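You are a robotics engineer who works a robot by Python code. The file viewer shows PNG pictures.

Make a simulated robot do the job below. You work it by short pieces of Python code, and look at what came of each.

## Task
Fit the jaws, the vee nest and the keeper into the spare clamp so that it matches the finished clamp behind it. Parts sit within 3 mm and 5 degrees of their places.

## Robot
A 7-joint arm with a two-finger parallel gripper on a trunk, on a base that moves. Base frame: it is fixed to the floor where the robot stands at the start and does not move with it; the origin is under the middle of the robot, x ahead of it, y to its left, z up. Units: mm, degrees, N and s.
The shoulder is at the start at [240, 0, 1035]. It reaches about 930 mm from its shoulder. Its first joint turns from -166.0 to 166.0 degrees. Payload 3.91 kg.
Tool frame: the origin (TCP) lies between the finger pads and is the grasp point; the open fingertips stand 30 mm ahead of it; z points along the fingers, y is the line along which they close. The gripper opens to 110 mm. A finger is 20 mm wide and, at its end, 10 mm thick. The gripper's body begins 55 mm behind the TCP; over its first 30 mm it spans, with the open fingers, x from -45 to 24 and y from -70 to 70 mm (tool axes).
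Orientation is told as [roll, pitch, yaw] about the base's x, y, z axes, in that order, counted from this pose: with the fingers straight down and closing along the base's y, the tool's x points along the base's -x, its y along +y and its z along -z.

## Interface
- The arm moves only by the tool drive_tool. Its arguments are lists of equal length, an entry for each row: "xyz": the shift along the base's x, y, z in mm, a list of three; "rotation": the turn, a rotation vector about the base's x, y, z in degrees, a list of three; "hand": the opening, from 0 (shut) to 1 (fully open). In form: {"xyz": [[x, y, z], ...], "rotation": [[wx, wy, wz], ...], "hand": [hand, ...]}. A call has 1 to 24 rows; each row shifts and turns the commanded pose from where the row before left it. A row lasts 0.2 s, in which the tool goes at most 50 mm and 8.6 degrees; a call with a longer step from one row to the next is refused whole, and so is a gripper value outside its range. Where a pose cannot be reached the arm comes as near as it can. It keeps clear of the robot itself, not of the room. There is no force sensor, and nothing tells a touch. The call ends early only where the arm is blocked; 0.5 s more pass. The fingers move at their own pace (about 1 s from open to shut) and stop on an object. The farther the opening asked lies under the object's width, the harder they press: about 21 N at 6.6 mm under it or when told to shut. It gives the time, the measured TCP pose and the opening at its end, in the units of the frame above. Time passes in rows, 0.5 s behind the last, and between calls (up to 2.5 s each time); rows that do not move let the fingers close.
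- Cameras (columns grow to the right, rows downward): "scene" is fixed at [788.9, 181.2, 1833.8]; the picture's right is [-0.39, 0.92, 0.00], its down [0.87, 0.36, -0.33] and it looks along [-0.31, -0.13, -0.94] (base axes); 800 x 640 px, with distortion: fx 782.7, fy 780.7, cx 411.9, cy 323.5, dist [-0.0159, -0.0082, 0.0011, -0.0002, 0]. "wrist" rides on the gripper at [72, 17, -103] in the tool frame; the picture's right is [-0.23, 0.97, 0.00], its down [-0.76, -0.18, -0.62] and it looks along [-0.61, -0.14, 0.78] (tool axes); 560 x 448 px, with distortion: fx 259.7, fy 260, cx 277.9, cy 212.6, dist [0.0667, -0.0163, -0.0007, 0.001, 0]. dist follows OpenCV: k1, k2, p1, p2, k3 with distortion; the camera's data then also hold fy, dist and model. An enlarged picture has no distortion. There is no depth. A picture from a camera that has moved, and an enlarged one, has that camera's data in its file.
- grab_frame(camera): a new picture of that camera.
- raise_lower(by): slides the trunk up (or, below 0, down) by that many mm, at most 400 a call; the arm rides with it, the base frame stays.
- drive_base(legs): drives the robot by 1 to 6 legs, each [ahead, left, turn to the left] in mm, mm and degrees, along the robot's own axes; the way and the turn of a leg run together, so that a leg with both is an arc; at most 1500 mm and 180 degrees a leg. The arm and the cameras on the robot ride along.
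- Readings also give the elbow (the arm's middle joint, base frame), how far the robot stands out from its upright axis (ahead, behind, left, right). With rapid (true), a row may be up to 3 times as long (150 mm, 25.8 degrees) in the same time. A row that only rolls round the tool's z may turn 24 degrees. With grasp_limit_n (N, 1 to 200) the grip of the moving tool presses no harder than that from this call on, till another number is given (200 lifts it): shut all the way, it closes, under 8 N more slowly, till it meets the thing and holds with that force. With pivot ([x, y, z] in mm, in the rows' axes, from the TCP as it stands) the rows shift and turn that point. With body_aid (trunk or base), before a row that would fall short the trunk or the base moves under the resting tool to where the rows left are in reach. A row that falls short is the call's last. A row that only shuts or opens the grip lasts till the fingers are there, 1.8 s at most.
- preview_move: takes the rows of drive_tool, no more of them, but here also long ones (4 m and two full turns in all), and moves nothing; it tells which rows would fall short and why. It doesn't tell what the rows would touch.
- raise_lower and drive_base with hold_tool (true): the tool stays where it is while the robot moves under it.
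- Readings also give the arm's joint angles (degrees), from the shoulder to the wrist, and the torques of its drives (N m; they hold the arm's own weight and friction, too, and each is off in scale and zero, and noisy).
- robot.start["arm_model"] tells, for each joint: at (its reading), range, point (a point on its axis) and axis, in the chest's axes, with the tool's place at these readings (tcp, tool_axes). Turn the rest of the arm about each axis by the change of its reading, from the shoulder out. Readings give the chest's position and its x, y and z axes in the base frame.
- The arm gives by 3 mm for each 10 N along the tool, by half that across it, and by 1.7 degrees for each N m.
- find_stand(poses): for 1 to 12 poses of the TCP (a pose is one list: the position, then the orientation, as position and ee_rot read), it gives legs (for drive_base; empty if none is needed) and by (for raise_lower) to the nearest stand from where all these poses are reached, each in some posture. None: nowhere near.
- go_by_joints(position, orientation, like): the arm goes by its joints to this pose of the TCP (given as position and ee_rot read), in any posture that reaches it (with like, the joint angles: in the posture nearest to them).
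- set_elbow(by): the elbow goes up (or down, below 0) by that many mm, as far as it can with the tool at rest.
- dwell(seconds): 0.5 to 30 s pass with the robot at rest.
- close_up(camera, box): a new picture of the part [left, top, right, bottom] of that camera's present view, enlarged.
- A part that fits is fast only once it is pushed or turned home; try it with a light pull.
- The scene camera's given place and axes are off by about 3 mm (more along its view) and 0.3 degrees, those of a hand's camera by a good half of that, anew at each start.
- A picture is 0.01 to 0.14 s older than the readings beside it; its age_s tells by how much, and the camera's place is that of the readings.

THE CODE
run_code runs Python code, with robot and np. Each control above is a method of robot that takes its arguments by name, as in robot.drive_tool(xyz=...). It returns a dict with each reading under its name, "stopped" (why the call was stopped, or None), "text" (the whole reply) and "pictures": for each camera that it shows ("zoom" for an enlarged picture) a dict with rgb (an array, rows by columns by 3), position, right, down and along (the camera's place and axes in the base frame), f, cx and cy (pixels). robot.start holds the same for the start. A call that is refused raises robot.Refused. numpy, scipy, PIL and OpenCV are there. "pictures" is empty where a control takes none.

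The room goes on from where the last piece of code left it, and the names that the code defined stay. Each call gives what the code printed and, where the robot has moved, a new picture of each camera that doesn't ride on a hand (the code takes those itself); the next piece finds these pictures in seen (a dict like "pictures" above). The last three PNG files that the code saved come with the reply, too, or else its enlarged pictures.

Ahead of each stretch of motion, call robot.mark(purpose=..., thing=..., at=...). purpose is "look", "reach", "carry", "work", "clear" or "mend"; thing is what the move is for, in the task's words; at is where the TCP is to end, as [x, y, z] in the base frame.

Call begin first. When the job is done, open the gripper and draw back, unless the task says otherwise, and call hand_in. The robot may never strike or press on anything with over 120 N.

Request:
begin()

```text
The code runs in /workdir/runs/start0.
t: 0.0
position: [235.8, 342.8, 1140.9]
ee_rot: [0.1, 0.0, 0.0]
width: 110.0
joint angles: [-23.0, 117.8, -55.8, 111.8, -49.8, 106.8, -30.3]
joint torques: [0.94, 10.65, 7.74, -5.3, 0.06, 0.09, -0.02]
elbow: [513.0, 146.3, 1221.8]
trunk travel left (down, up): [-550.0, 132.0]
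robot x, y, heading: [-2.3, 1.0, -0.0]
stands out: [584.0, 340.0, 412.0, 340.0]
chest position: [140.5, -0.4, 1035.8]
chest axes: [[1.0, 0.0, 0.0], [0.0, 1.0, 0.0], [0.0, 0.0, 1.0]]
at 0 s; pictures: scene
```

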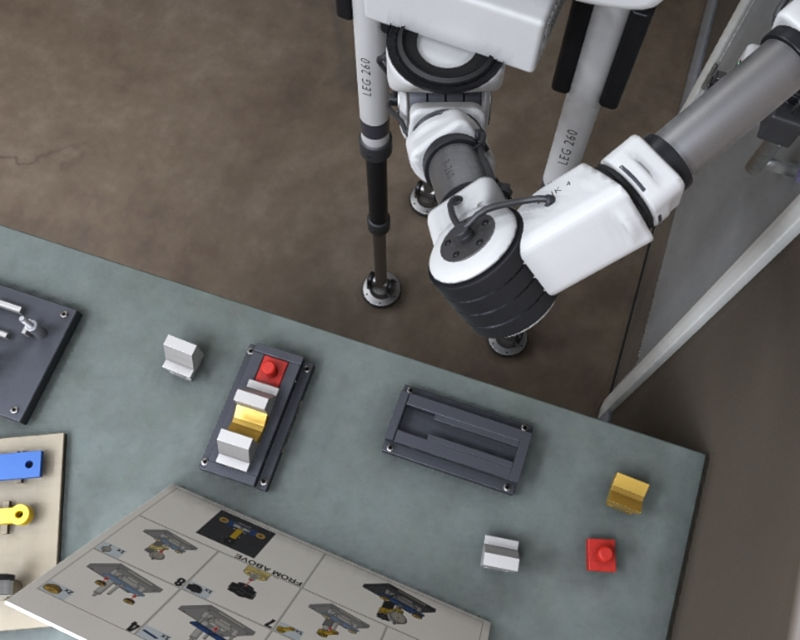

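```python
print(robot.start.keys())
print(robot.start['arm_model'])
p=robot.start['pictures']['scene']
print({k:v for k,v in p.items() if k!='rgb'})
from PIL import Image
def cu(cam,box,name):
    r=robot.close_up(camera=cam,box=box)
    z=r['pictures']['zoom']
    Image.fromarray(z['rgb']).save(name)
    print(name,z['rgb'].shape,{k:v for k,v in z.items() if k!='rgb'})
    return z
z1=cu('scene',[180,335,340,500],'a.png')
z2=cu('scene',[375,370,545,510],'b.png')
z3=cu('scene',[465,450,665,600],'c.png')
```

```text
dict_keys(['stopped', 'text', 't', 'position', 'ee_rot', 'width', 'joint angles', 'joint torques', 'elbow', 'trunk travel left (down, up)', 'robot x, y, heading', 'stands out', 'chest position', 'chest axes', 'pictures', 'arm_model'])
{'at': [-22.99, 117.81, -55.78, 111.8, -49.81, 106.77, -30.33], 'range': [[-164.0, 164.0], [-66.0, 124.0], [-147.0, 147.0], [2.0, 147.0], [-164.0, 164.0], [-115.0, 115.0], [-172.0, 172.0]], 'point': [[100.0, 0.0, 100.0], [100.0, 0.0, 0.0], [187.9, 37.3, 50.4], [373.2, 147.6, 185.5], [297.3, 223.2, 240.5], [95.0, 341.6, 311.2], [95.0, 341.6, 241.2]], 'axis': [[0.0, 0.0, -1.0], [0.3906, -0.9206, 0.0], [0.8142, 0.3455, 0.4665], [-0.1355, -0.6684, 0.7314], [-0.8265, 0.4834, 0.2886], [-0.5048, -0.8632, 0.0001], [-0.0001, 0.0, -1.0]], 'slides': [False, False, False, False, False, False, False], 'tcp': [94.9, 341.6, 106.2], 'tool_axes': [[-1.0, -0.0001, 0.0001], [-0.0001, 1.0, 0.0], [-0.0001, 0.0, -1.0]]}
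{'position': array([ 788.9,  181.2, 1833.8]), 'right': array([-0.386 ,  0.9225,  0.    ]), 'down': array([ 0.8705,  0.3642, -0.331 ]), 'along': array([-0.3054, -0.1278, -0.9436]), 'f': 782.7, 'cx': 411.9, 'cy': 323.5, 'fy': 780.7, 'dist': array([-0.0159, -0.0082,  0.0011, -0.0002,  0.    ]), 'model': 'radial', 'age_s': 0.103}
a.png (640, 800, 3) {'position': array([ 788.9,  181.2, 1833.8]), 'right': array([-0.386 ,  0.9225,  0.    ]), 'down': array([ 0.8705,  0.3642, -0.331 ]), 'along': array([-0.3054, -0.1278, -0.9436]), 'f': 3023.4, 'cx': 987.4, 'cy': -44.6, 'age_s': 0.103}
b.png (640, 800, 3) {'position': array([ 788.9,  181.2, 1833.8]), 'right': array([-0.386 ,  0.9225,  0.    ]), 'down': array([ 0.8705,  0.3642, -0.331 ]), 'along': array([-0.3054, -0.1278, -0.9436]), 'f': 3565.2, 'cx': 180.5, 'cy': -212.4, 'age_s': 0.103}
c.png (640, 800, 3) {'position': array([ 788.9,  181.2, 1833.8]), 'right': array([-0.386 ,  0.9225,  0.    ]), 'down': array([ 0.8705,  0.3642, -0.331 ]), 'along': array([-0.3054, -0.1278, -0.9436]), 'f': 3117.2, 'cx': -211.6, 'cy': -486.3, 'age_s': 0.103}
at 0 s; pictures: a.png, b.png, c.png
```

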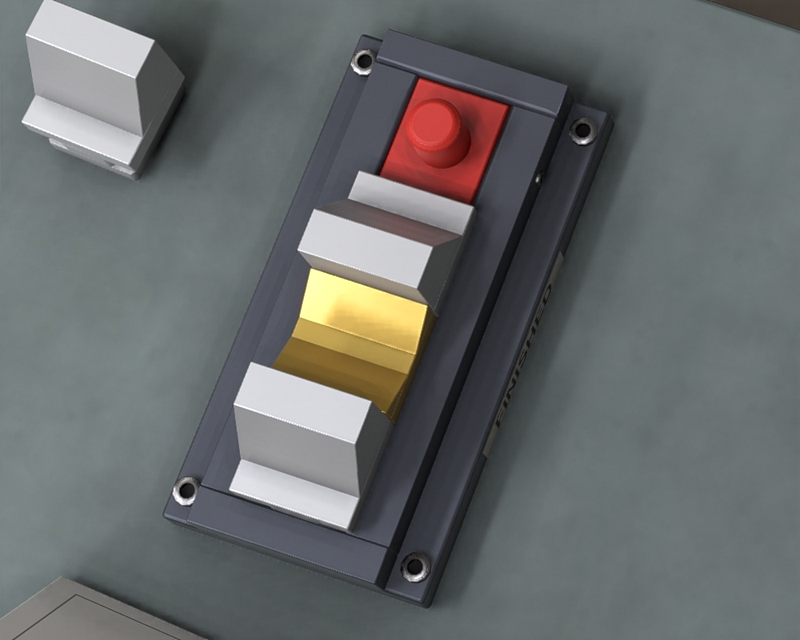

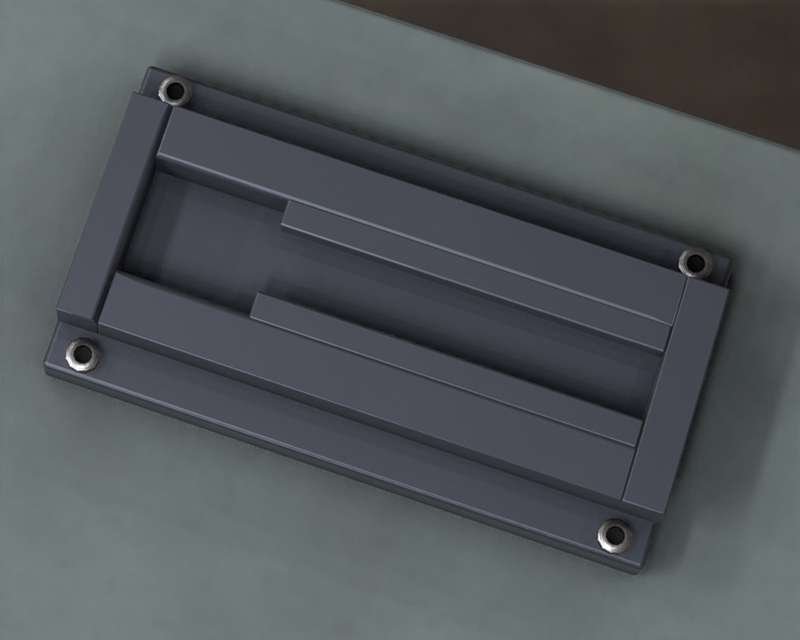

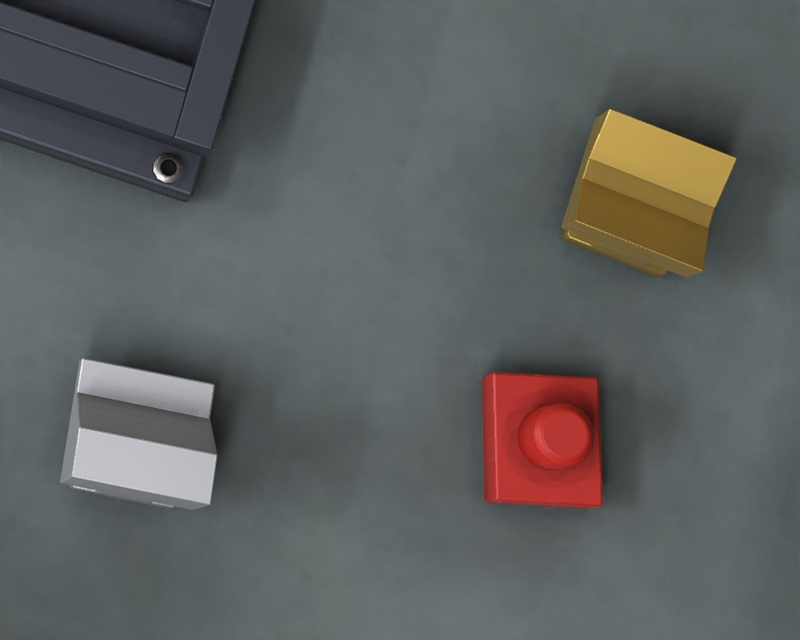

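```python
z4=cu('scene',[145,325,225,389],'a.png')
z5=cu('scene',[460,520,540,584],'b.png')
z6=cu('scene',[585,460,665,524],'c.png')
```

```text
a.png (640, 800, 3) {'position': array([ 788.9,  181.2, 1833.8]), 'right': array([-0.386 ,  0.9225,  0.    ]), 'down': array([ 0.8705,  0.3642, -0.331 ]), 'along': array([-0.3054, -0.1278, -0.9436]), 'f': 7789.7, 'cx': 2661.3, 'cy': -14.1, 'age_s': 0.103}
b.png (640, 800, 3) {'position': array([ 788.9,  181.2, 1833.8]), 'right': array([-0.386 ,  0.9225,  0.    ]), 'down': array([ 0.8705,  0.3642, -0.331 ]), 'along': array([-0.3054, -0.1278, -0.9436]), 'f': 7771.5, 'cx': -476.1, 'cy': -1956.5, 'age_s': 0.103}
c.png (640, 800, 3) {'position': array([ 788.9,  181.2, 1833.8]), 'right': array([-0.386 ,  0.9225,  0.    ]), 'down': array([ 0.8705,  0.3642, -0.331 ]), 'along': array([-0.3054, -0.1278, -0.9436]), 'f': 7771.5, 'cx': -1720.0, 'cy': -1359.6, 'age_s': 0.103}
at 0 s; pictures: a.png, b.png, c.png
```

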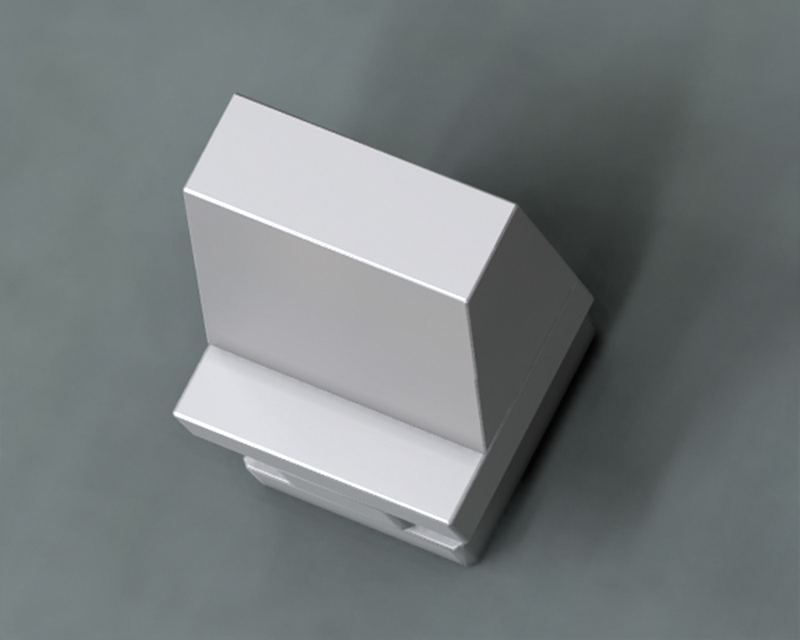

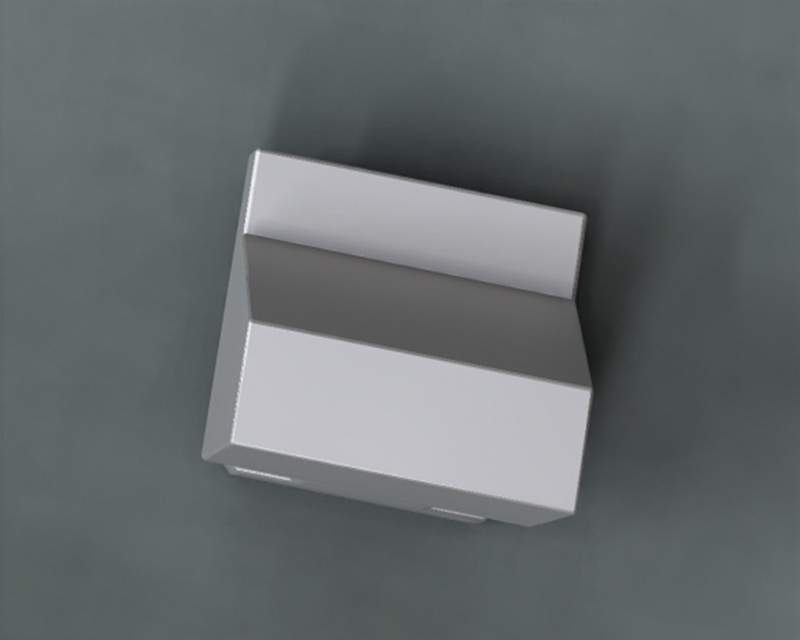

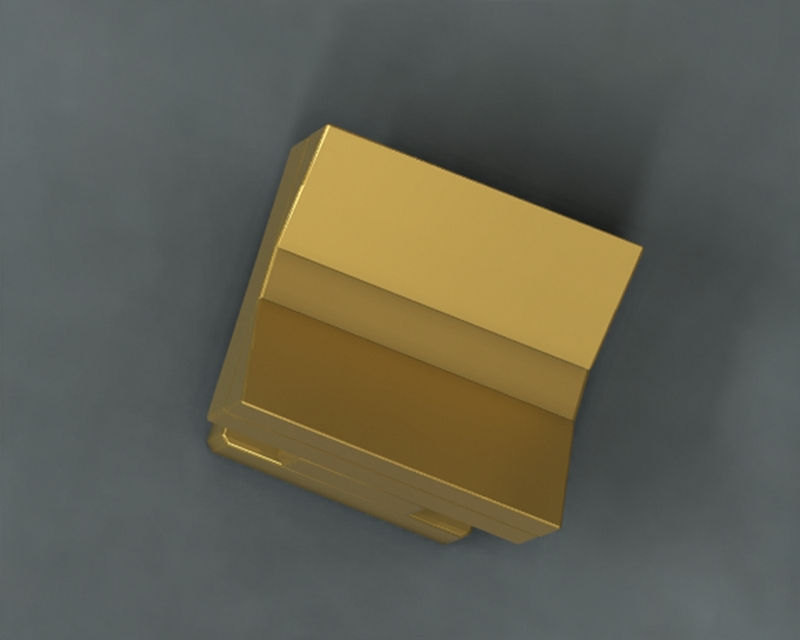

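```python
z7=cu('scene',[210,340,320,428],'a.png')
z8=cu('scene',[190,405,300,493],'b.png')
z9=cu('scene',[560,522,640,586],'c.png')
```

```text
a.png (640, 800, 3) {'position': array([ 788.9,  181.2, 1833.8]), 'right': array([-0.386 ,  0.9225,  0.    ]), 'down': array([ 0.8705,  0.3642, -0.331 ]), 'along': array([-0.3054, -0.1278, -0.9436]), 'f': 5672.7, 'cx': 1465.3, 'cy': -119.8, 'age_s': 0.103}
b.png (640, 800, 3) {'position': array([ 788.9,  181.2, 1833.8]), 'right': array([-0.386 ,  0.9225,  0.    ]), 'down': array([ 0.8705,  0.3642, -0.331 ]), 'along': array([-0.3054, -0.1278, -0.9436]), 'f': 5667.4, 'cx': 1609.6, 'cy': -591.8, 'age_s': 0.103}
c.png (640, 800, 3) {'position': array([ 788.9,  181.2, 1833.8]), 'right': array([-0.386 ,  0.9225,  0.    ]), 'down': array([ 0.8705,  0.3642, -0.331 ]), 'along': array([-0.3054, -0.1278, -0.9436]), 'f': 7761.5, 'cx': -1470.1, 'cy': -1975.5, 'age_s': 0.103}
at 0 s; pictures: a.png, b.png, c.png
```

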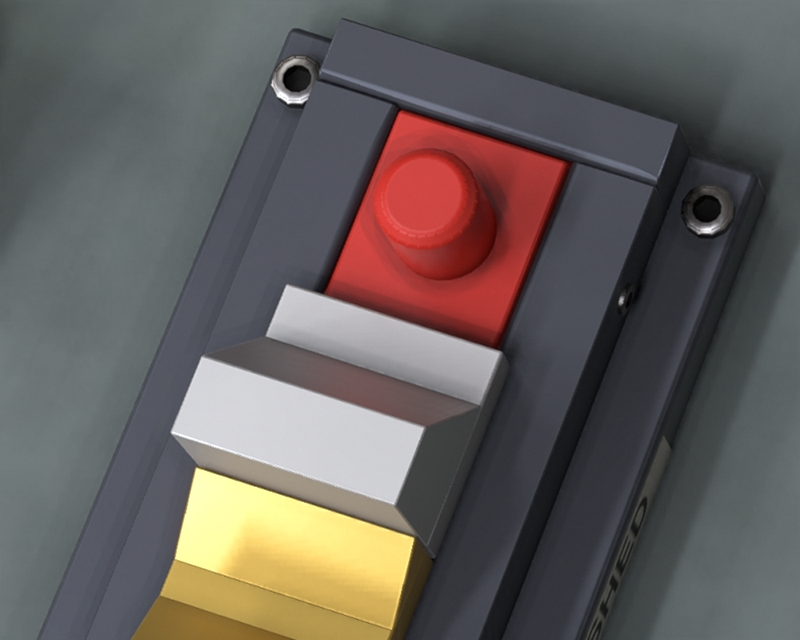

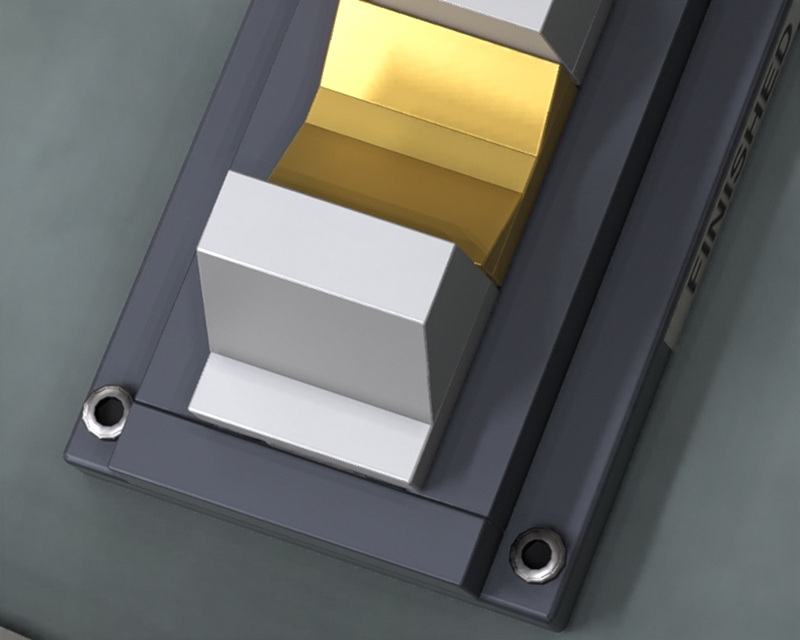

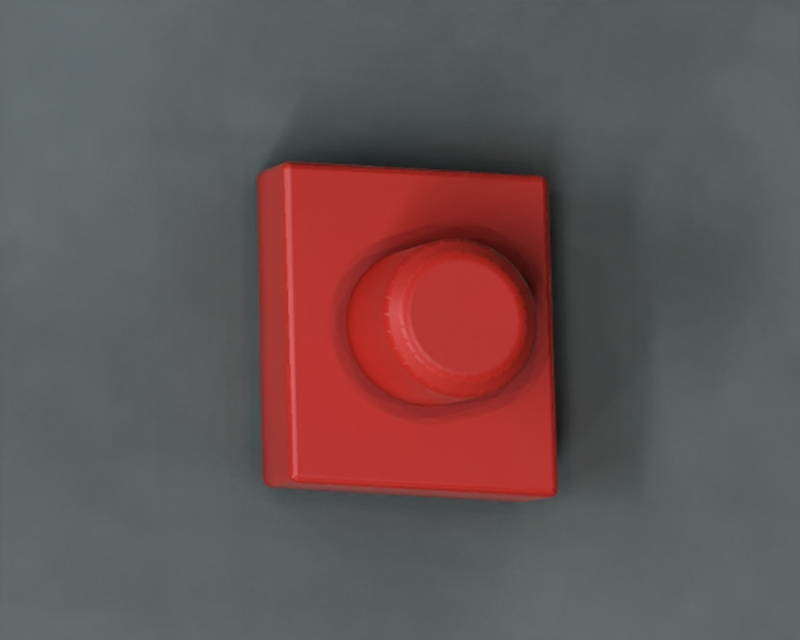

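```python
r=robot.grab_frame(camera='wrist')
w0=r['pictures']['wrist']
print({k:v for k,v in w0.items() if k!='rgb'})
Image.fromarray(w0['rgb']).resize((1120,896),Image.LANCZOS).save('a.png')
```

```text
{'position': array([ 161.6,  359.4, 1243.3]), 'right': array([0.2273, 0.9738, 0.0012]), 'down': array([ 0.7617, -0.1785,  0.6229]), 'along': array([ 0.6068, -0.1407, -0.7823]), 'f': 259.7, 'cx': 277.9, 'cy': 212.6, 'fy': 260.0, 'dist': array([ 0.0667, -0.0163, -0.0007,  0.001 ,  0.    ]), 'model': 'radial', 'age_s': 0.125}
at 0 s; pictures: a.png
```

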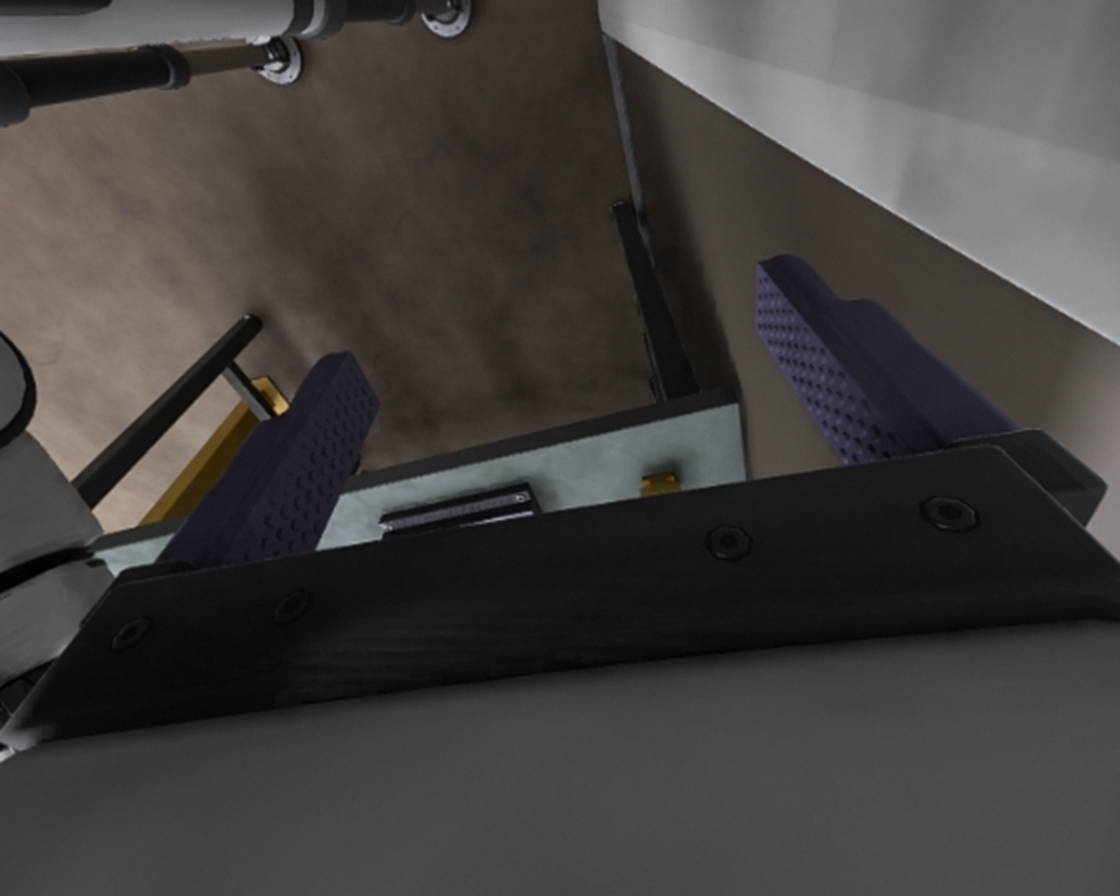

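```python
w1=cu('wrist',[180,215,280,295],'a.png')
w2=cu('wrist',[290,180,390,260],'b.png')
z10=cu('scene',[590,410,730,522],'c.png')
```

```text
a.png (445, 560, 3) {'position': array([ 161.6,  359.4, 1243.3]), 'right': array([0.2273, 0.9738, 0.0012]), 'down': array([ 0.7617, -0.1785,  0.6229]), 'along': array([ 0.6068, -0.1407, -0.7823]), 'f': 1455.2, 'cx': 546.1, 'cy': -13.3, 'age_s': 0.125}
b.png (445, 560, 3) {'position': array([ 161.6,  359.4, 1243.3]), 'right': array([0.2273, 0.9738, 0.0012]), 'down': array([ 0.7617, -0.1785,  0.6229]), 'along': array([ 0.6068, -0.1407, -0.7823]), 'f': 1450.8, 'cx': -62.9, 'cy': 181.5, 'age_s': 0.125}
c.png (640, 800, 3) {'position': array([ 788.9,  181.2, 1833.8]), 'right': array([-0.386 ,  0.9225,  0.    ]), 'down': array([ 0.8705,  0.3642, -0.331 ]), 'along': array([-0.3054, -0.1278, -0.9436]), 'f': 4438.1, 'cx': -1011.0, 'cy': -491.7, 'age_s': 0.103}
at 0 s; pictures: a.png, b.png, c.png
```

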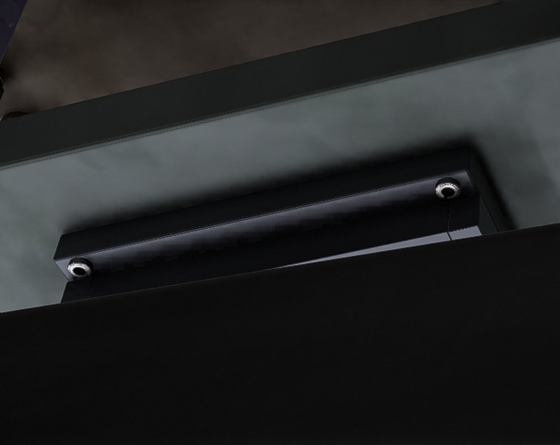

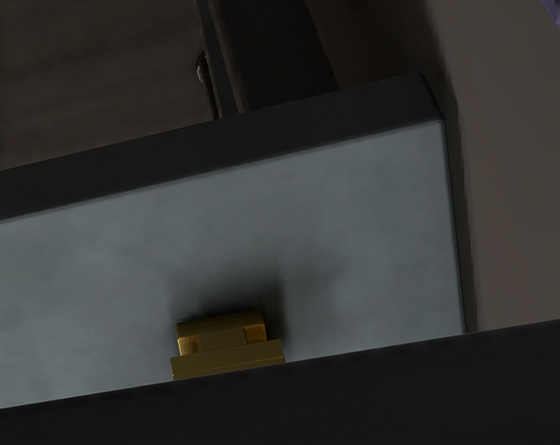

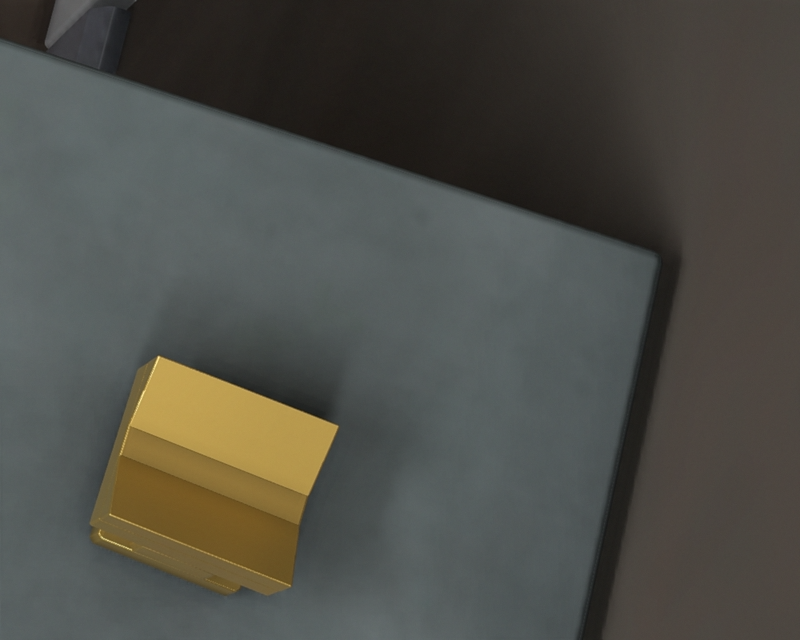

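```python
import cv2
def ray(p,u,v):
    if 'dist' in p:
        K=np.array([[p['f'],0,p['cx']],[0,p['fy'],p['cy']],[0,0,1.]])
        x,y=cv2.undistortPoints(np.array([[[u,v]]],float),K,np.array(p['dist']))[0,0]
    else:
        x,y=(u-p['cx'])/p['f'],(v-p['cy'])/p['f']
    d=p['right']*x+p['down']*y+p['along']
    return np.array(p['position'],float),d/np.linalg.norm(d)
def tri(*obs):
    A=np.zeros((3,3));b=np.zeros(3);rs=[ray(*o) for o in obs]
    for o,d in rs:
        M=np.eye(3)-np.outer(d,d);A+=M;b+=M@o
    X=np.linalg.solve(A,b)
    return X.round(1),[round(float(np.linalg.norm(np.cross(X-o,d))),1) for o,d in rs]
def onz(p,u,v,z):
    o,d=ray(p,u,v);return o+d*(z-o[2])/d[2]
def proj(p,X):
    X=np.atleast_2d(X)-p['position']
    x=X@p['right']/(X@p['along']);y=X@p['down']/(X@p['along'])
    if 'dist' in p:
        k1,k2,p1,p2,k3=p['dist'];r2=x*x+y*y;g=1+k1*r2+k2*r2*r2
        x,y=x*g+2*p1*x*y+p2*(r2+2*x*x),y*g+p1*(r2+2*y*y)+2*p2*x*y
        return np.c_[x*p['f']+p['cx'],y*p['fy']+p['cy']]
    return np.c_[x*p['f']+p['cx'],y*p['f']+p['cy']]
print('corner',tri((z10,659,257),(w2,443,120)))
print('screwR',tri((z2,695,263),(w1,447,190)))
print('screwL',tri((z2,175,91),(w1,79,269.5)))
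```

```text
corner (array([487. , 461.2, 840.7]), [1.0, 1.0])
screwR (array([546.8, 232.9, 859.8]), [1.5, 1.5])
screwL (array([556.5,  80.3, 860.8]), [2.9, 2.9])
at 0 s; pictures: none, as the robot has not moved
```

```python
np.set_printoptions(precision=1,suppress=True)
def vh(p,bot,top,z0):
    B=onz(p,*bot,z0);o,d=ray(p,*top)
    t=((B[:2]-o[:2])@d[:2])/(d[:2]@d[:2]);T=o+t*d
    return B,T
print('spare plate',vh(z2,(46,374),(44,362),840))
print('fin plate',vh(z8,(568,627),(562,615),840), )
print('fin endblock',vh(z8,(482,597),(463,584),853), vh(z7,(690,155),(680,124),853))
for z in (866,870,874):
    print(z,[onz(z2,*q,z)[:2] for q in [(158,153),(118,271),(289,200),(281,224),(258,292),(250,316),(662,350),(642,420),(671,323),(636,447)]])
print('screws spare',[onz(z2,*q,860)[:2] for q in [(175,91),(695,263),(614,535),(83,354)]])
print('screws fin',[onz(z1,*q,860)[:2] for q in [(364,61),(582,130),(416,567),(186,490)]])
z11=cu('scene',[380,378,460,442],'a.png')
z12=cu('scene',[380,415,460,479],'b.png')
z13=cu('scene',[462,420,552,500],'c.png')
```

```text
spare plate (array([641.9,  78.9, 840. ]), array([641.8,  79. , 858.6]))
fin plate (array([742.6, -33.3, 840. ]), array([741.6, -33.1, 849.5]))
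fin endblock (array([744.4, -46.3, 853. ]), array([744.4, -46.3, 869.8])) (array([573.8, -60.2, 853. ]), array([573.3, -59.8, 871.3]))
866 [array([577.3,  85.9]), array([612.1,  88.6]), array([575.6, 124.4]), array([582.7, 124.9]), array([602.6, 126.3]), array([609.6, 126.8]), array([574.9, 233.9]), array([594.9, 235.5]), array([567. , 233.6]), array([602.3, 236.5])]
870 [array([578.2,  86.3]), array([612.8,  89. ]), array([576.4, 124.7]), array([583.5, 125.2]), array([603.4, 126.5]), array([610.3, 127. ]), array([575.8, 233.7]), array([595.7, 235.3]), array([567.9, 233.4]), array([603.1, 236.3])]
874 [array([579. ,  86.7]), array([613.5,  89.4]), array([577.3, 124.9]), array([584.4, 125.4]), array([604.2, 126.7]), array([611.1, 127.2]), array([576.7, 233.5]), array([596.5, 235. ]), array([568.8, 233.2]), array([603.9, 236. ])]
screws spare [array([557.7,  82.8]), array([547.3, 234.3]), array([625.6, 239.6]), array([635.9,  88.2])]
screws fin [array([ 589.7, -130. ]), array([583.2, -51.9]), array([734.6, -39. ]), array([ 741.1, -118. ])]
a.png (640, 800, 3) {'position': array([ 788.9,  181.2, 1833.8]), 'right': array([-0.4,  0.9,  0. ]), 'down': array([ 0.9,  0.4, -0.3]), 'along': array([-0.3, -0.1, -0.9]), 'f': 7801.8, 'cx': 319.3, 'cy': -544.5, 'age_s': 0.103}
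b.png (640, 800, 3) {'position': array([ 788.9,  181.2, 1833.8]), 'right': array([-0.4,  0.9,  0. ]), 'down': array([ 0.9,  0.4, -0.3]), 'along': array([-0.3, -0.1, -0.9]), 'f': 7801.8, 'cx': 319.3, 'cy': -914.4, 'age_s': 0.103}
c.png (640, 800, 3) {'position': array([ 788.9,  181.2, 1833.8]), 'right': array([-0.4,  0.9,  0. ]), 'down': array([ 0.9,  0.4, -0.3]), 'along': array([-0.3, -0.1, -0.9]), 'f': 6238.2, 'cx': -358.7, 'cy': -771.1, 'age_s': 0.103}
at 0 s; pictures: a.png, b.png, c.png
```

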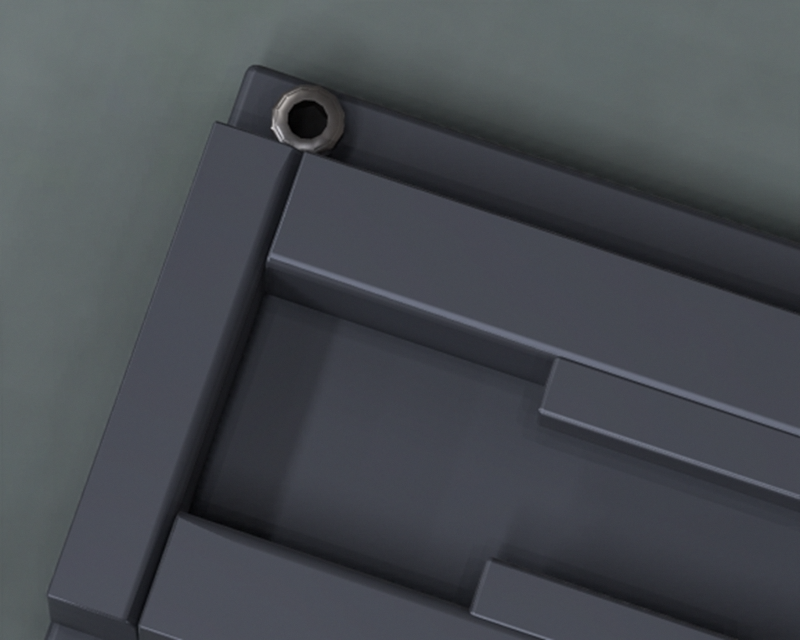

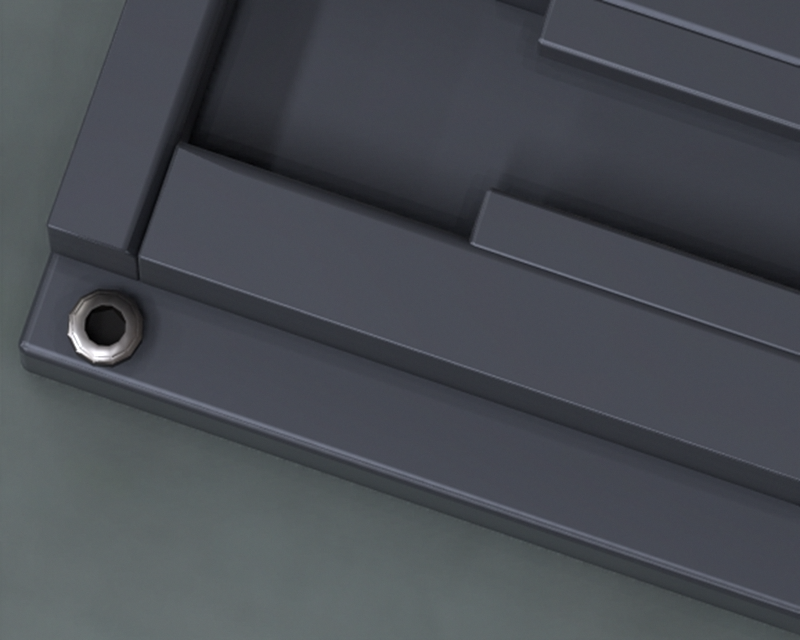

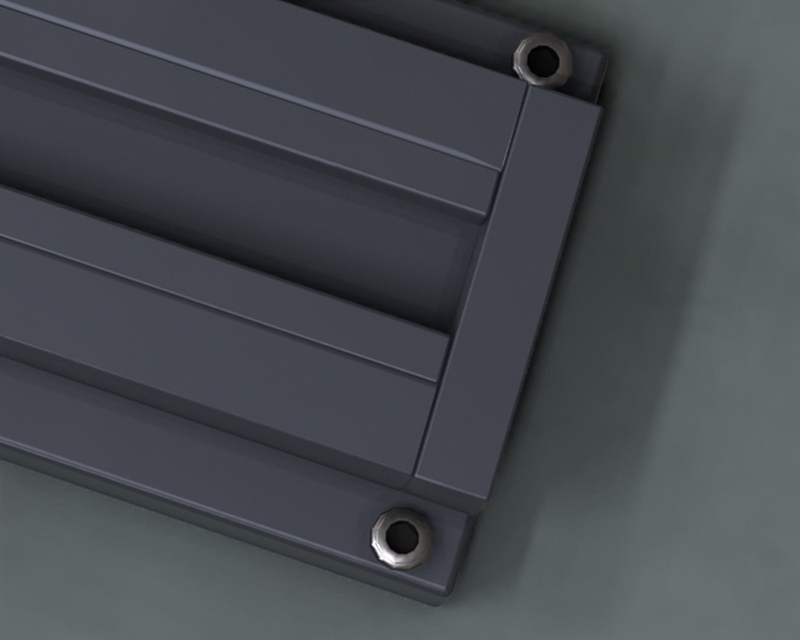

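```python
from scipy.optimize import least_squares
S=robot.start['pictures']['scene']
print('wall floor',onz(S,715,0,0),onz(S,612,385,0),onz(S,660,200,0))
print('table side',onz(z10,659,257,840),onz(z10,582,638,840),onz(S,664,638,840))
print('table near',onz(S,0,227,840),onz(S,400,353,840))
print('card',onz(S,177,486,840),onz(S,490,622,840),[onz(S,5,601,z) for z in (900,950,1000,1050,1100)])
def Rz(a):
    a=np.radians(a);return np.array([[np.cos(a),-np.sin(a),0],[np.sin(a),np.cos(a),0],[0,0,1]])
# jaw local: a toward step, b left of it, z up from foot bottom. flat face at a=-L/2
def jawpt(n,s,g):
    L,W,H,t,hs,d,hb=g
    return {'tf':(-L/2,s*W/2,H),'tb':(-L/2+t,s*W/2,H),'si':(L/2-d,s*W/2,hs),'so':(L/2,s*W/2,hs),'sb':(L/2,s*W/2,hb),'fb':(-L/2,s*W/2,hb)}[n]
obs={'JL':(z4,[('tf',-1,235,95),('tf',1,515,204),('tb',1,467,302),('tb',-1,185,189),('si',-1,210,344),('si',1,485,451),('so',1,450,525),('so',-1,174,413),('fb',1,594,298),('sb',-1,195,434),('sb',1,467,545)]),
'JR':(z5,[('so',1,257,150),('so',-1,586,214),('si',1,246,234),('si',-1,575,299),('tb',1,252,321),('tb',-1,592,388),('tf',1,232,443),('tf',-1,575,513),('fb',1,202,459),('fb',-1,532,527)]),
'FN':(z7,[('so',1,287,285),('so',-1,503,351),('si',1,266,336),('si',-1,481,405),('tb',1,203,356),('tb',-1,423,426),('tf',1,171,433),('tf',-1,395,504),('fb',-1,436,558)]),
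'FF':(z8,[('tf',-1,230,171),('tf',1,455,244),('tb',1,424,323),('tb',-1,197,249),('si',-1,211,351),('si',1,432,424),('so',1,410,482),('so',-1,189,409),('fb',1,499,287)])}
def res(x):
    g=list(x[:6])+[x[6]];out=[]
    for i,k in enumerate(obs):
        px,py,a=x[8+3*i:11+3*i];z=840 if i<2 else x[7]
        p,l=obs[k]
        for n,s,u,v in l:
            X=Rz(a)@np.array(jawpt(n,s,g))+[px,py,z]
            out+=list(proj(p,X)[0]-[u,v])
    out.append((x[6]-16)*10)
    return np.array(out)
x0=[36,42,48,15,21,10,15,853,600,-190,0,690,250,170,630,-90,184,710,-80,4]
f=least_squares(res,x0);print(f.x,np.abs(f.fun).max(),f.fun.std());print(f.fun.reshape(-1)[:-1].reshape(-1,2).T)
```

```text
wall floor [-1077.4   363.2     0. ] [154.2 440.3   0. ] [-376.5  402.6    0. ]
table side [486.8 460.4 840. ] [573.9 467.4 840. ] [716.6 474.4 840. ]
table near [ 558.  -547.1  840. ] [511.7  48.1 840. ]
card [ 781.  -141.9  840. ] [779.  277.7 840. ] [array([ 971.6, -241.2,  900. ]), array([ 961.8, -218.6,  950. ]), array([ 952., -196., 1000.]), array([ 942.2, -173.4, 1050. ]), array([ 932.4, -150.8, 1100. ])]
[  36.    39.9   55.9   13.9   25.5   10.1   16.   854.4  635.4 -204.2
    0.9  703.1  258.8  191.7  643.9  -86.9  184.9  716.9  -81.     4.9] 2.918441799631182 0.9993869844804715
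[[-0.3  0.6 -1.7 -1.6  0.4  0.4 -0.6 -0.3  0.7  0.6  2.   1.4  0.  -1.
  -1.3 -0.6  0.1  0.2 -0.5  1.6  0.1  0.2 -1.3 -0.4 -0.3 -0.2  2.   0.5
  -0.4 -0.2 -0.8 -0.4 -0.8 -0.1  1.1  0.5  0.   0.   0.5]
 [-1.6  0.8  0.4  1.  -0.5  2.8 -0.8  0.2 -0.6 -0.5 -1.4 -1.6 -0.4 -0.2
   0.5  0.9  2.2  1.8  0.7 -1.2 -2.9 -2.2 -0.2  0.5  0.   0.3  1.2  0.2
   0.8 -0.8 -0.9 -0.6  0.6  0.6  0.3 -0.3 -0.5 -0.5  1.2]]
at 0 s; pictures: none, as the robot has not moved
```

```python
z14=cu('scene',[160,360,200,392],'a.png')
z15=cu('scene',[602,490,646,525],'b.png')
w3=cu('wrist',[312,228,348,257],'c.png')
```

```text
a.png (640, 800, 3) {'position': array([ 788.9,  181.2, 1833.8]), 'right': array([-0.4,  0.9,  0. ]), 'down': array([ 0.9,  0.4, -0.3]), 'along': array([-0.3, -0.1, -0.9]), 'f': 12014.8, 'cx': 3964.7, 'cy': -487.8, 'age_s': 0.103}
b.png (640, 800, 3) {'position': array([ 788.9,  181.2, 1833.8]), 'right': array([-0.4,  0.9,  0. ]), 'down': array([ 0.9,  0.4, -0.3]), 'along': array([-0.3, -0.1, -0.9]), 'f': 12014.8, 'cx': -2862.2, 'cy': -2515.9, 'age_s': 0.103}
c.png (445, 560, 3) {'position': array([ 161.6,  359.4, 1243.3]), 'right': array([0.2, 1. , 0. ]), 'down': array([ 0.8, -0.2,  0.6]), 'along': array([ 0.6, -0.1, -0.8]), 'f': 3997.8, 'cx': -518.4, 'cy': -235.3, 'age_s': 0.125}
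at 0 s; pictures: a.png, b.png, c.png
```

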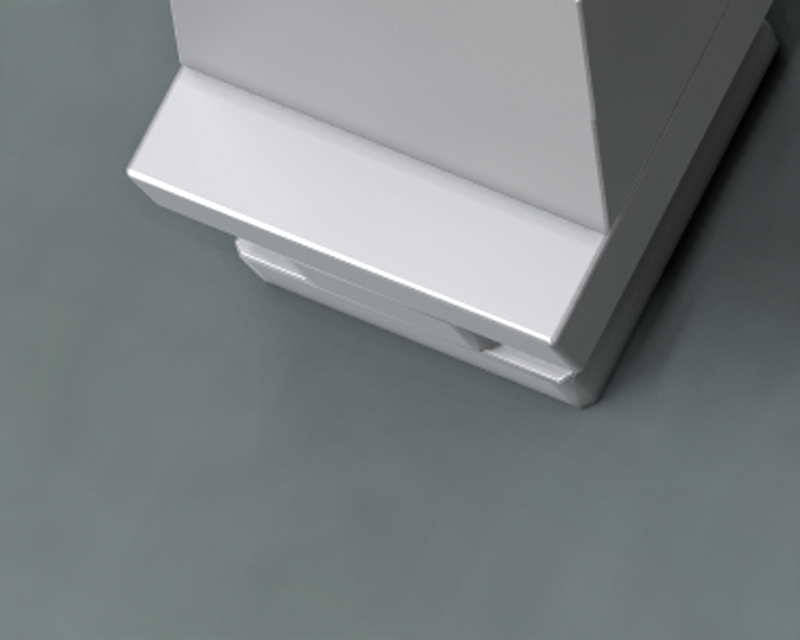

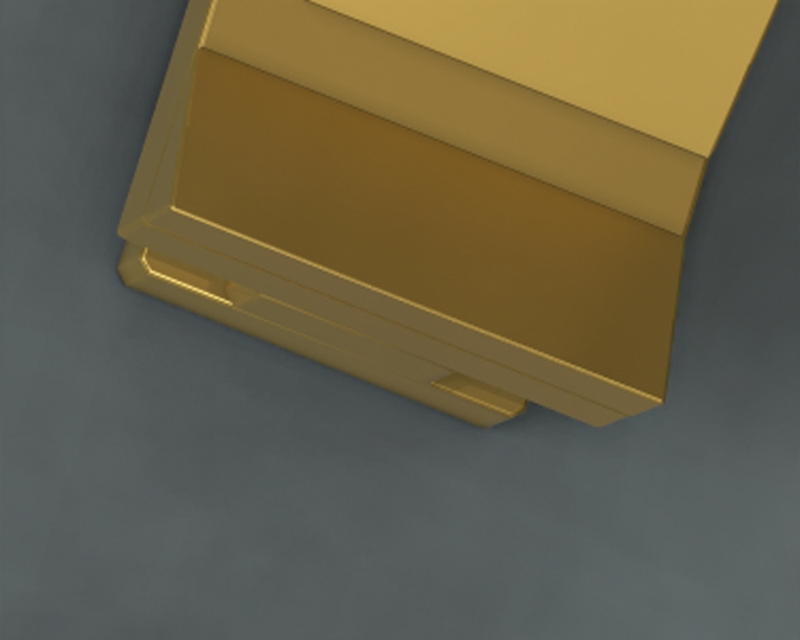

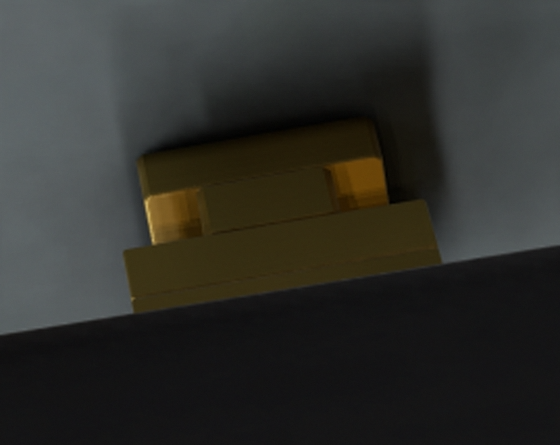

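```python
def fit(obs,model,x0,prior=lambda x:[]):
    def res(x):
        out=[]
        for p,n,u,v in obs:
            out+=list(proj(p,model(n,x))[0]-[u,v])
        return np.array(out+list(prior(x)))
    f=least_squares(res,x0);print(f.x,'max',np.abs(f.fun).max().round(1));return f.x
def vee(n,x):
    px,py,a,H,hv,hb,L,W,fl=x
    k,sa,sb=n
    q={'t':(sa*L/2,sb*W/2,H),'v':(sa*fl/2,sb*W/2,hv),'b':(sa*L/2,sb*W/2,hb),'f':(sa*L/2,sb*15,0)}[k]
    return Rz(a)@np.array(q)+[px,py,840]
ov=[(z6,('t',-1,-1),328,125),(z6,('t',-1,1),642,247),(z6,('t',1,1),559,527),(z6,('t',1,-1),243,402),(z6,('v',-1,-1),280,249),(z6,('v',-1,1),589,369),(z6,('v',1,1),574,419),(z6,('v',1,-1),261,297),(z6,('b',1,-1),208,417),(z6,('b',1,1),520,544),(z15,('f',1,-1),128,287),(z15,('f',1,1),488,428)]
xv=fit(ov,vee,[590,380,0,36,26,16,36,40,6])
# profile on the near face
n=Rz(xv[2])@[1,0,0];P0=np.array([xv[0],xv[1],840])-n*18
for q in [(140,155),(372,118),(147,197),(381,156),(200,188),(330,166),(207,235),(337,214),(124,250),(425,200),(131,299),(436,248)]:
    o,d=ray(w3,*q);X=o+d*((P0-o)@n)/(d@n);print(q,Rz(-xv[2])@(X-P0))
def kp(n,x):
    px,py,a,H,L,W,HK=x
    k,sa,sb=n
    q={'t':(sa*L/2,sb*W/2,H),'b':(sa*L/2,sb*W/2,0),'k':(0,0,HK)}[k]
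    return Rz(a)@np.array(q)+[px,py,840]
ok=[(z9,('t',-1,-1),286,162),(z9,('t',-1,1),548,175),(z9,('t',1,1),557,496),(z9,('t',1,-1),293,481),(z9,('b',-1,-1),257,174),(z9,('b',1,-1),264,486),(z9,('k',0,0),466,316)]
xk=fit(ok,kp,[680,370,20,15,38,32,36])
def kp2(n,x):
    return kp(n,[x[0],x[1],x[2],xk[3],xk[4],xk[5],x[4]])+[0,0,x[3]]
ok2=[(z7,('t',-1,-1),399,110),(z7,('t',-1,1),570,163),(z7,('k',0,0),425,194)]
fit(ok2,kp2,[605,-90,4.8,14,40],lambda x:[x[3]-14.4])
print('knob dia',150/z9['f']*965)
```

```text
[577.2 377.7   1.   34.5  26.4  17.3  36.2  39.8   6.4] max 4.0
(140, 155) [  0.  -16.7   3.9]
(372, 118) [ 0.  15.1  4.7]
(147, 197) [  0.  -16.8  12.1]
(381, 156) [ 0.  15.1 12.1]
(200, 188) [ 0.  -9.6 12.1]
(330, 166) [-0.   8.1 12.3]
(207, 235) [-0.  -9.9 21.1]
(337, 214) [ 0.   7.6 21.3]
(124, 250) [ -0.  -21.2  21.2]
(425, 200) [-0.  19.3 21.6]
(131, 299) [ -0.  -21.4  30.2]
(436, 248) [-0.  19.1 30.5]
[656.6 373.5  19.8  17.   37.   31.6  40.3] max 2.0
[607.2 -88.8   5.4  14.7  41. ] max 2.1
knob dia 18.649745538877795
at 0 s; pictures: none, as the robot has not moved
```

```python
print(r['text'])
print(robot.start['text'])
w4=cu('wrist',[360,115,440,179],'a.png')
w5=cu('wrist',[130,165,210,229],'b.png')
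poses=[[630,-204,892,0,0,1],[594,102,906,0,0,94],[587,212,906,0,0,94],[577,378,889,0,0,1],[703,259,892,0,0,12],[657,373,890,0,0,20],[594,107,1000,0,0,94]]
print(robot.find_stand(poses=poses))
```

```text
taken
t: 0.0
position: [235.8, 342.8, 1140.9]
ee_rot: [0.1, 0.0, 0.0]
width: 110.0
joint angles: [-23.0, 117.8, -55.8, 111.8, -49.8, 106.8, -30.3]
joint torques: [0.94, 10.65, 7.74, -5.3, 0.06, 0.09, -0.02]
elbow: [513.0, 146.3, 1221.8]
trunk travel left (down, up): [-550.0, 132.0]
robot x, y, heading: [-2.3, 1.0, -0.0]
stands out: [584.0, 340.0, 412.0, 340.0]
chest position: [140.5, -0.4, 1035.8]
chest axes: [[1.0, 0.0, 0.0], [0.0, 1.0, 0.0], [0.0, 0.0, 1.0]]
a.png (445, 560, 3) {'position': array([ 161.6,  359.4, 1243.3]), 'right': array([0.2, 1. , 0. ]), 'down': array([ 0.8, -0.2,  0.6]), 'along': array([ 0.6, -0.1, -0.8]), 'f': 1829.3, 'cx': -561.5, 'cy': 675.6, 'age_s': 0.125}
b.png (445, 560, 3) {'position': array([ 161.6,  359.4, 1243.3]), 'right': array([0.2, 1. , 0. ]), 'down': array([ 0.8, -0.2,  0.6]), 'along': array([ 0.6, -0.1, -0.8]), 'f': 1819.9, 'cx': 1025.6, 'cy': 330.9, 'age_s': 0.125}
{'stopped': None, 'text': 'legs: []\nby: 0.0', 'legs': [], 'by': 0.0, 'pictures': {}}
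at 0 s; pictures: scene, a.png, b.png
```

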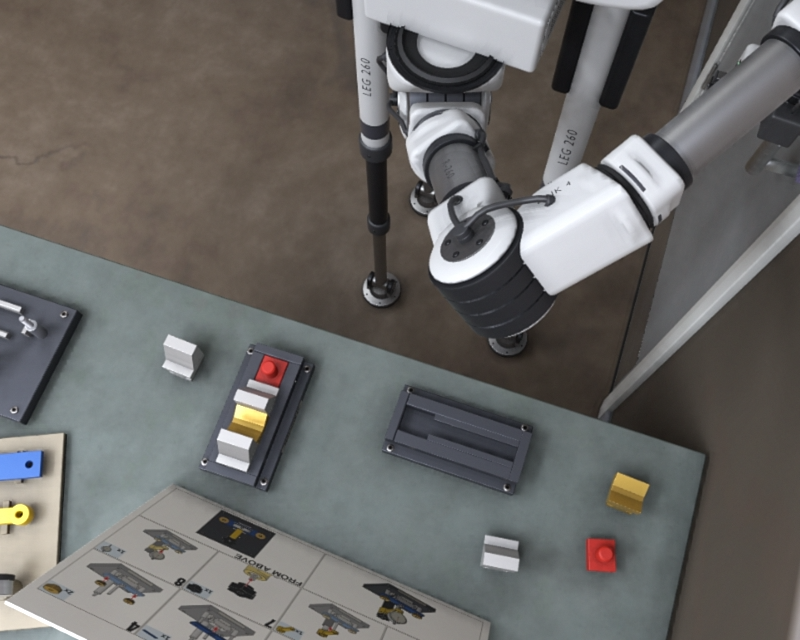

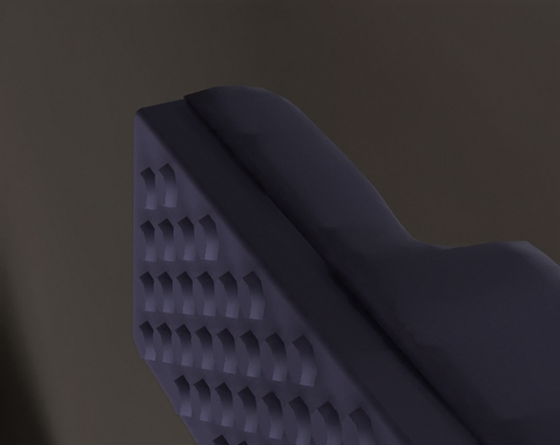

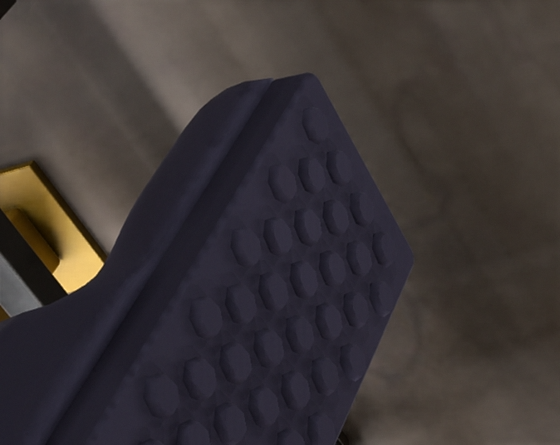

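```python
from scipy.spatial.transform import Rotation as Rot
T0=np.diag([-1.,1,-1])
def Rtool(e): return Rot.from_euler('xyz',e,degrees=True).as_matrix()@T0
def camR(p): return np.c_[p['right'],p['down'],p['along']]
Rt=Rtool(r['ee_rot']);pt=np.array(r['position'])
np.set_printoptions(precision=3,suppress=True)
print(Rt.T@camR(w0),Rt.T@(w0['position']-pt))
np.set_printoptions(precision=1,suppress=True)
for p,q,y in [(w4,(136,110),55),(w4,(133,341),55),(w5,(314,72),-55),(w5,(414,257),-55)]:
    o,d=ray(p,*q);d=Rt.T@d;o=np.array([72,17,-103.]);print(o+d*(y-o[1])/d[1],o+d*(30-o[2])/d[2])
pv=robot.preview_move(xyz=[[300,-200,-100],[94,-347,-70],[0,0,-80],[0,0,80],[-36,306,0],[0,0,-65],[-7,110,0],[0,0,80],[-10,166,0],[0,0,-95]],rotation=[[0,0,0],[0,0,1],[0,0,0],[0,0,0],[0,0,93],[0,0,0],[0,0,0],[0,0,0],[0,0,-93],[0,0,0]],hand=[.6]*10)
print(pv['text'])
```

```text
Traceback (most recent call last):
  File "code12", line 5, in <module>
    Rt=Rtool(r['ee_rot']);pt=np.array(r['position'])
             ~^^^^^^^^^^
KeyError: 'ee_rot'
at 0 s; pictures: none, as the robot has not moved
```

```python
r=robot.start
Rt=Rtool(r['ee_rot']);pt=np.array(r['position'])
np.set_printoptions(precision=4,suppress=True)
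print(Rt.T@camR(w0),Rt.T@(w0['position']-pt))
np.set_printoptions(precision=1,suppress=True)
for p,q,y in [(w4,(136,110),55),(w4,(133,341),55),(w5,(314,72),-55),(w5,(414,257),-55)]:
    o,d=ray(p,*q);d=Rt.T@d;o=np.array([72,17,-103.]);print(o+d*(y-o[1])/d[1],o+d*(30-o[2])/d[2])
pv=robot.preview_move(xyz=[[300,-200,-100],[94,-347,-70],[0,0,-80],[0,0,80],[-36,306,0],[0,0,-65],[-7,110,0],[0,0,80],[-10,166,0],[0,0,-95]],rotation=[[0,0,0],[0,0,1],[0,0,0],[0,0,0],[0,0,93],[0,0,0],[0,0,0],[0,0,0],[0,0,-93],[0,0,0]],hand=[.6]*10)
print(pv)
```

```text
[[-0.2273 -0.7617 -0.6068]
 [ 0.9738 -0.1774 -0.1421]
 [ 0.0005 -0.6232  0.7821]] [  74.2      16.7787 -102.3709]
[10.7 55.  27.4] [ 9.5 55.8 30. ]
[-8.9 55.  27.9] [-10.2  55.6  30. ]
[ 12.7 -55.   23. ] [  9.4 -59.   30. ]
[ -5.8 -55.   22.8] [-10.3 -59.1  30. ]
{'stopped': None, 'text': 'would fall short: row 5, 6, 7, 8 (row 5: joint 6, 7 at its end (1 is at the shoulder); short by 111.0 mm and 34.0 degrees; another posture of the arm reaches the last pose; with body_aid the robot looks for a place from which the rows are in reach)', 'would fall short': 'row 5, 6, 7, 8 (row 5: joint 6, 7 at its end (1 is at the shoulder); short by 111.0 mm and 34.0 degrees; another posture of the arm reaches the last pose; with body_aid the robot looks for a place from which the rows are in reach)', 'pictures': {}}
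at 0 s; pictures: scene
```

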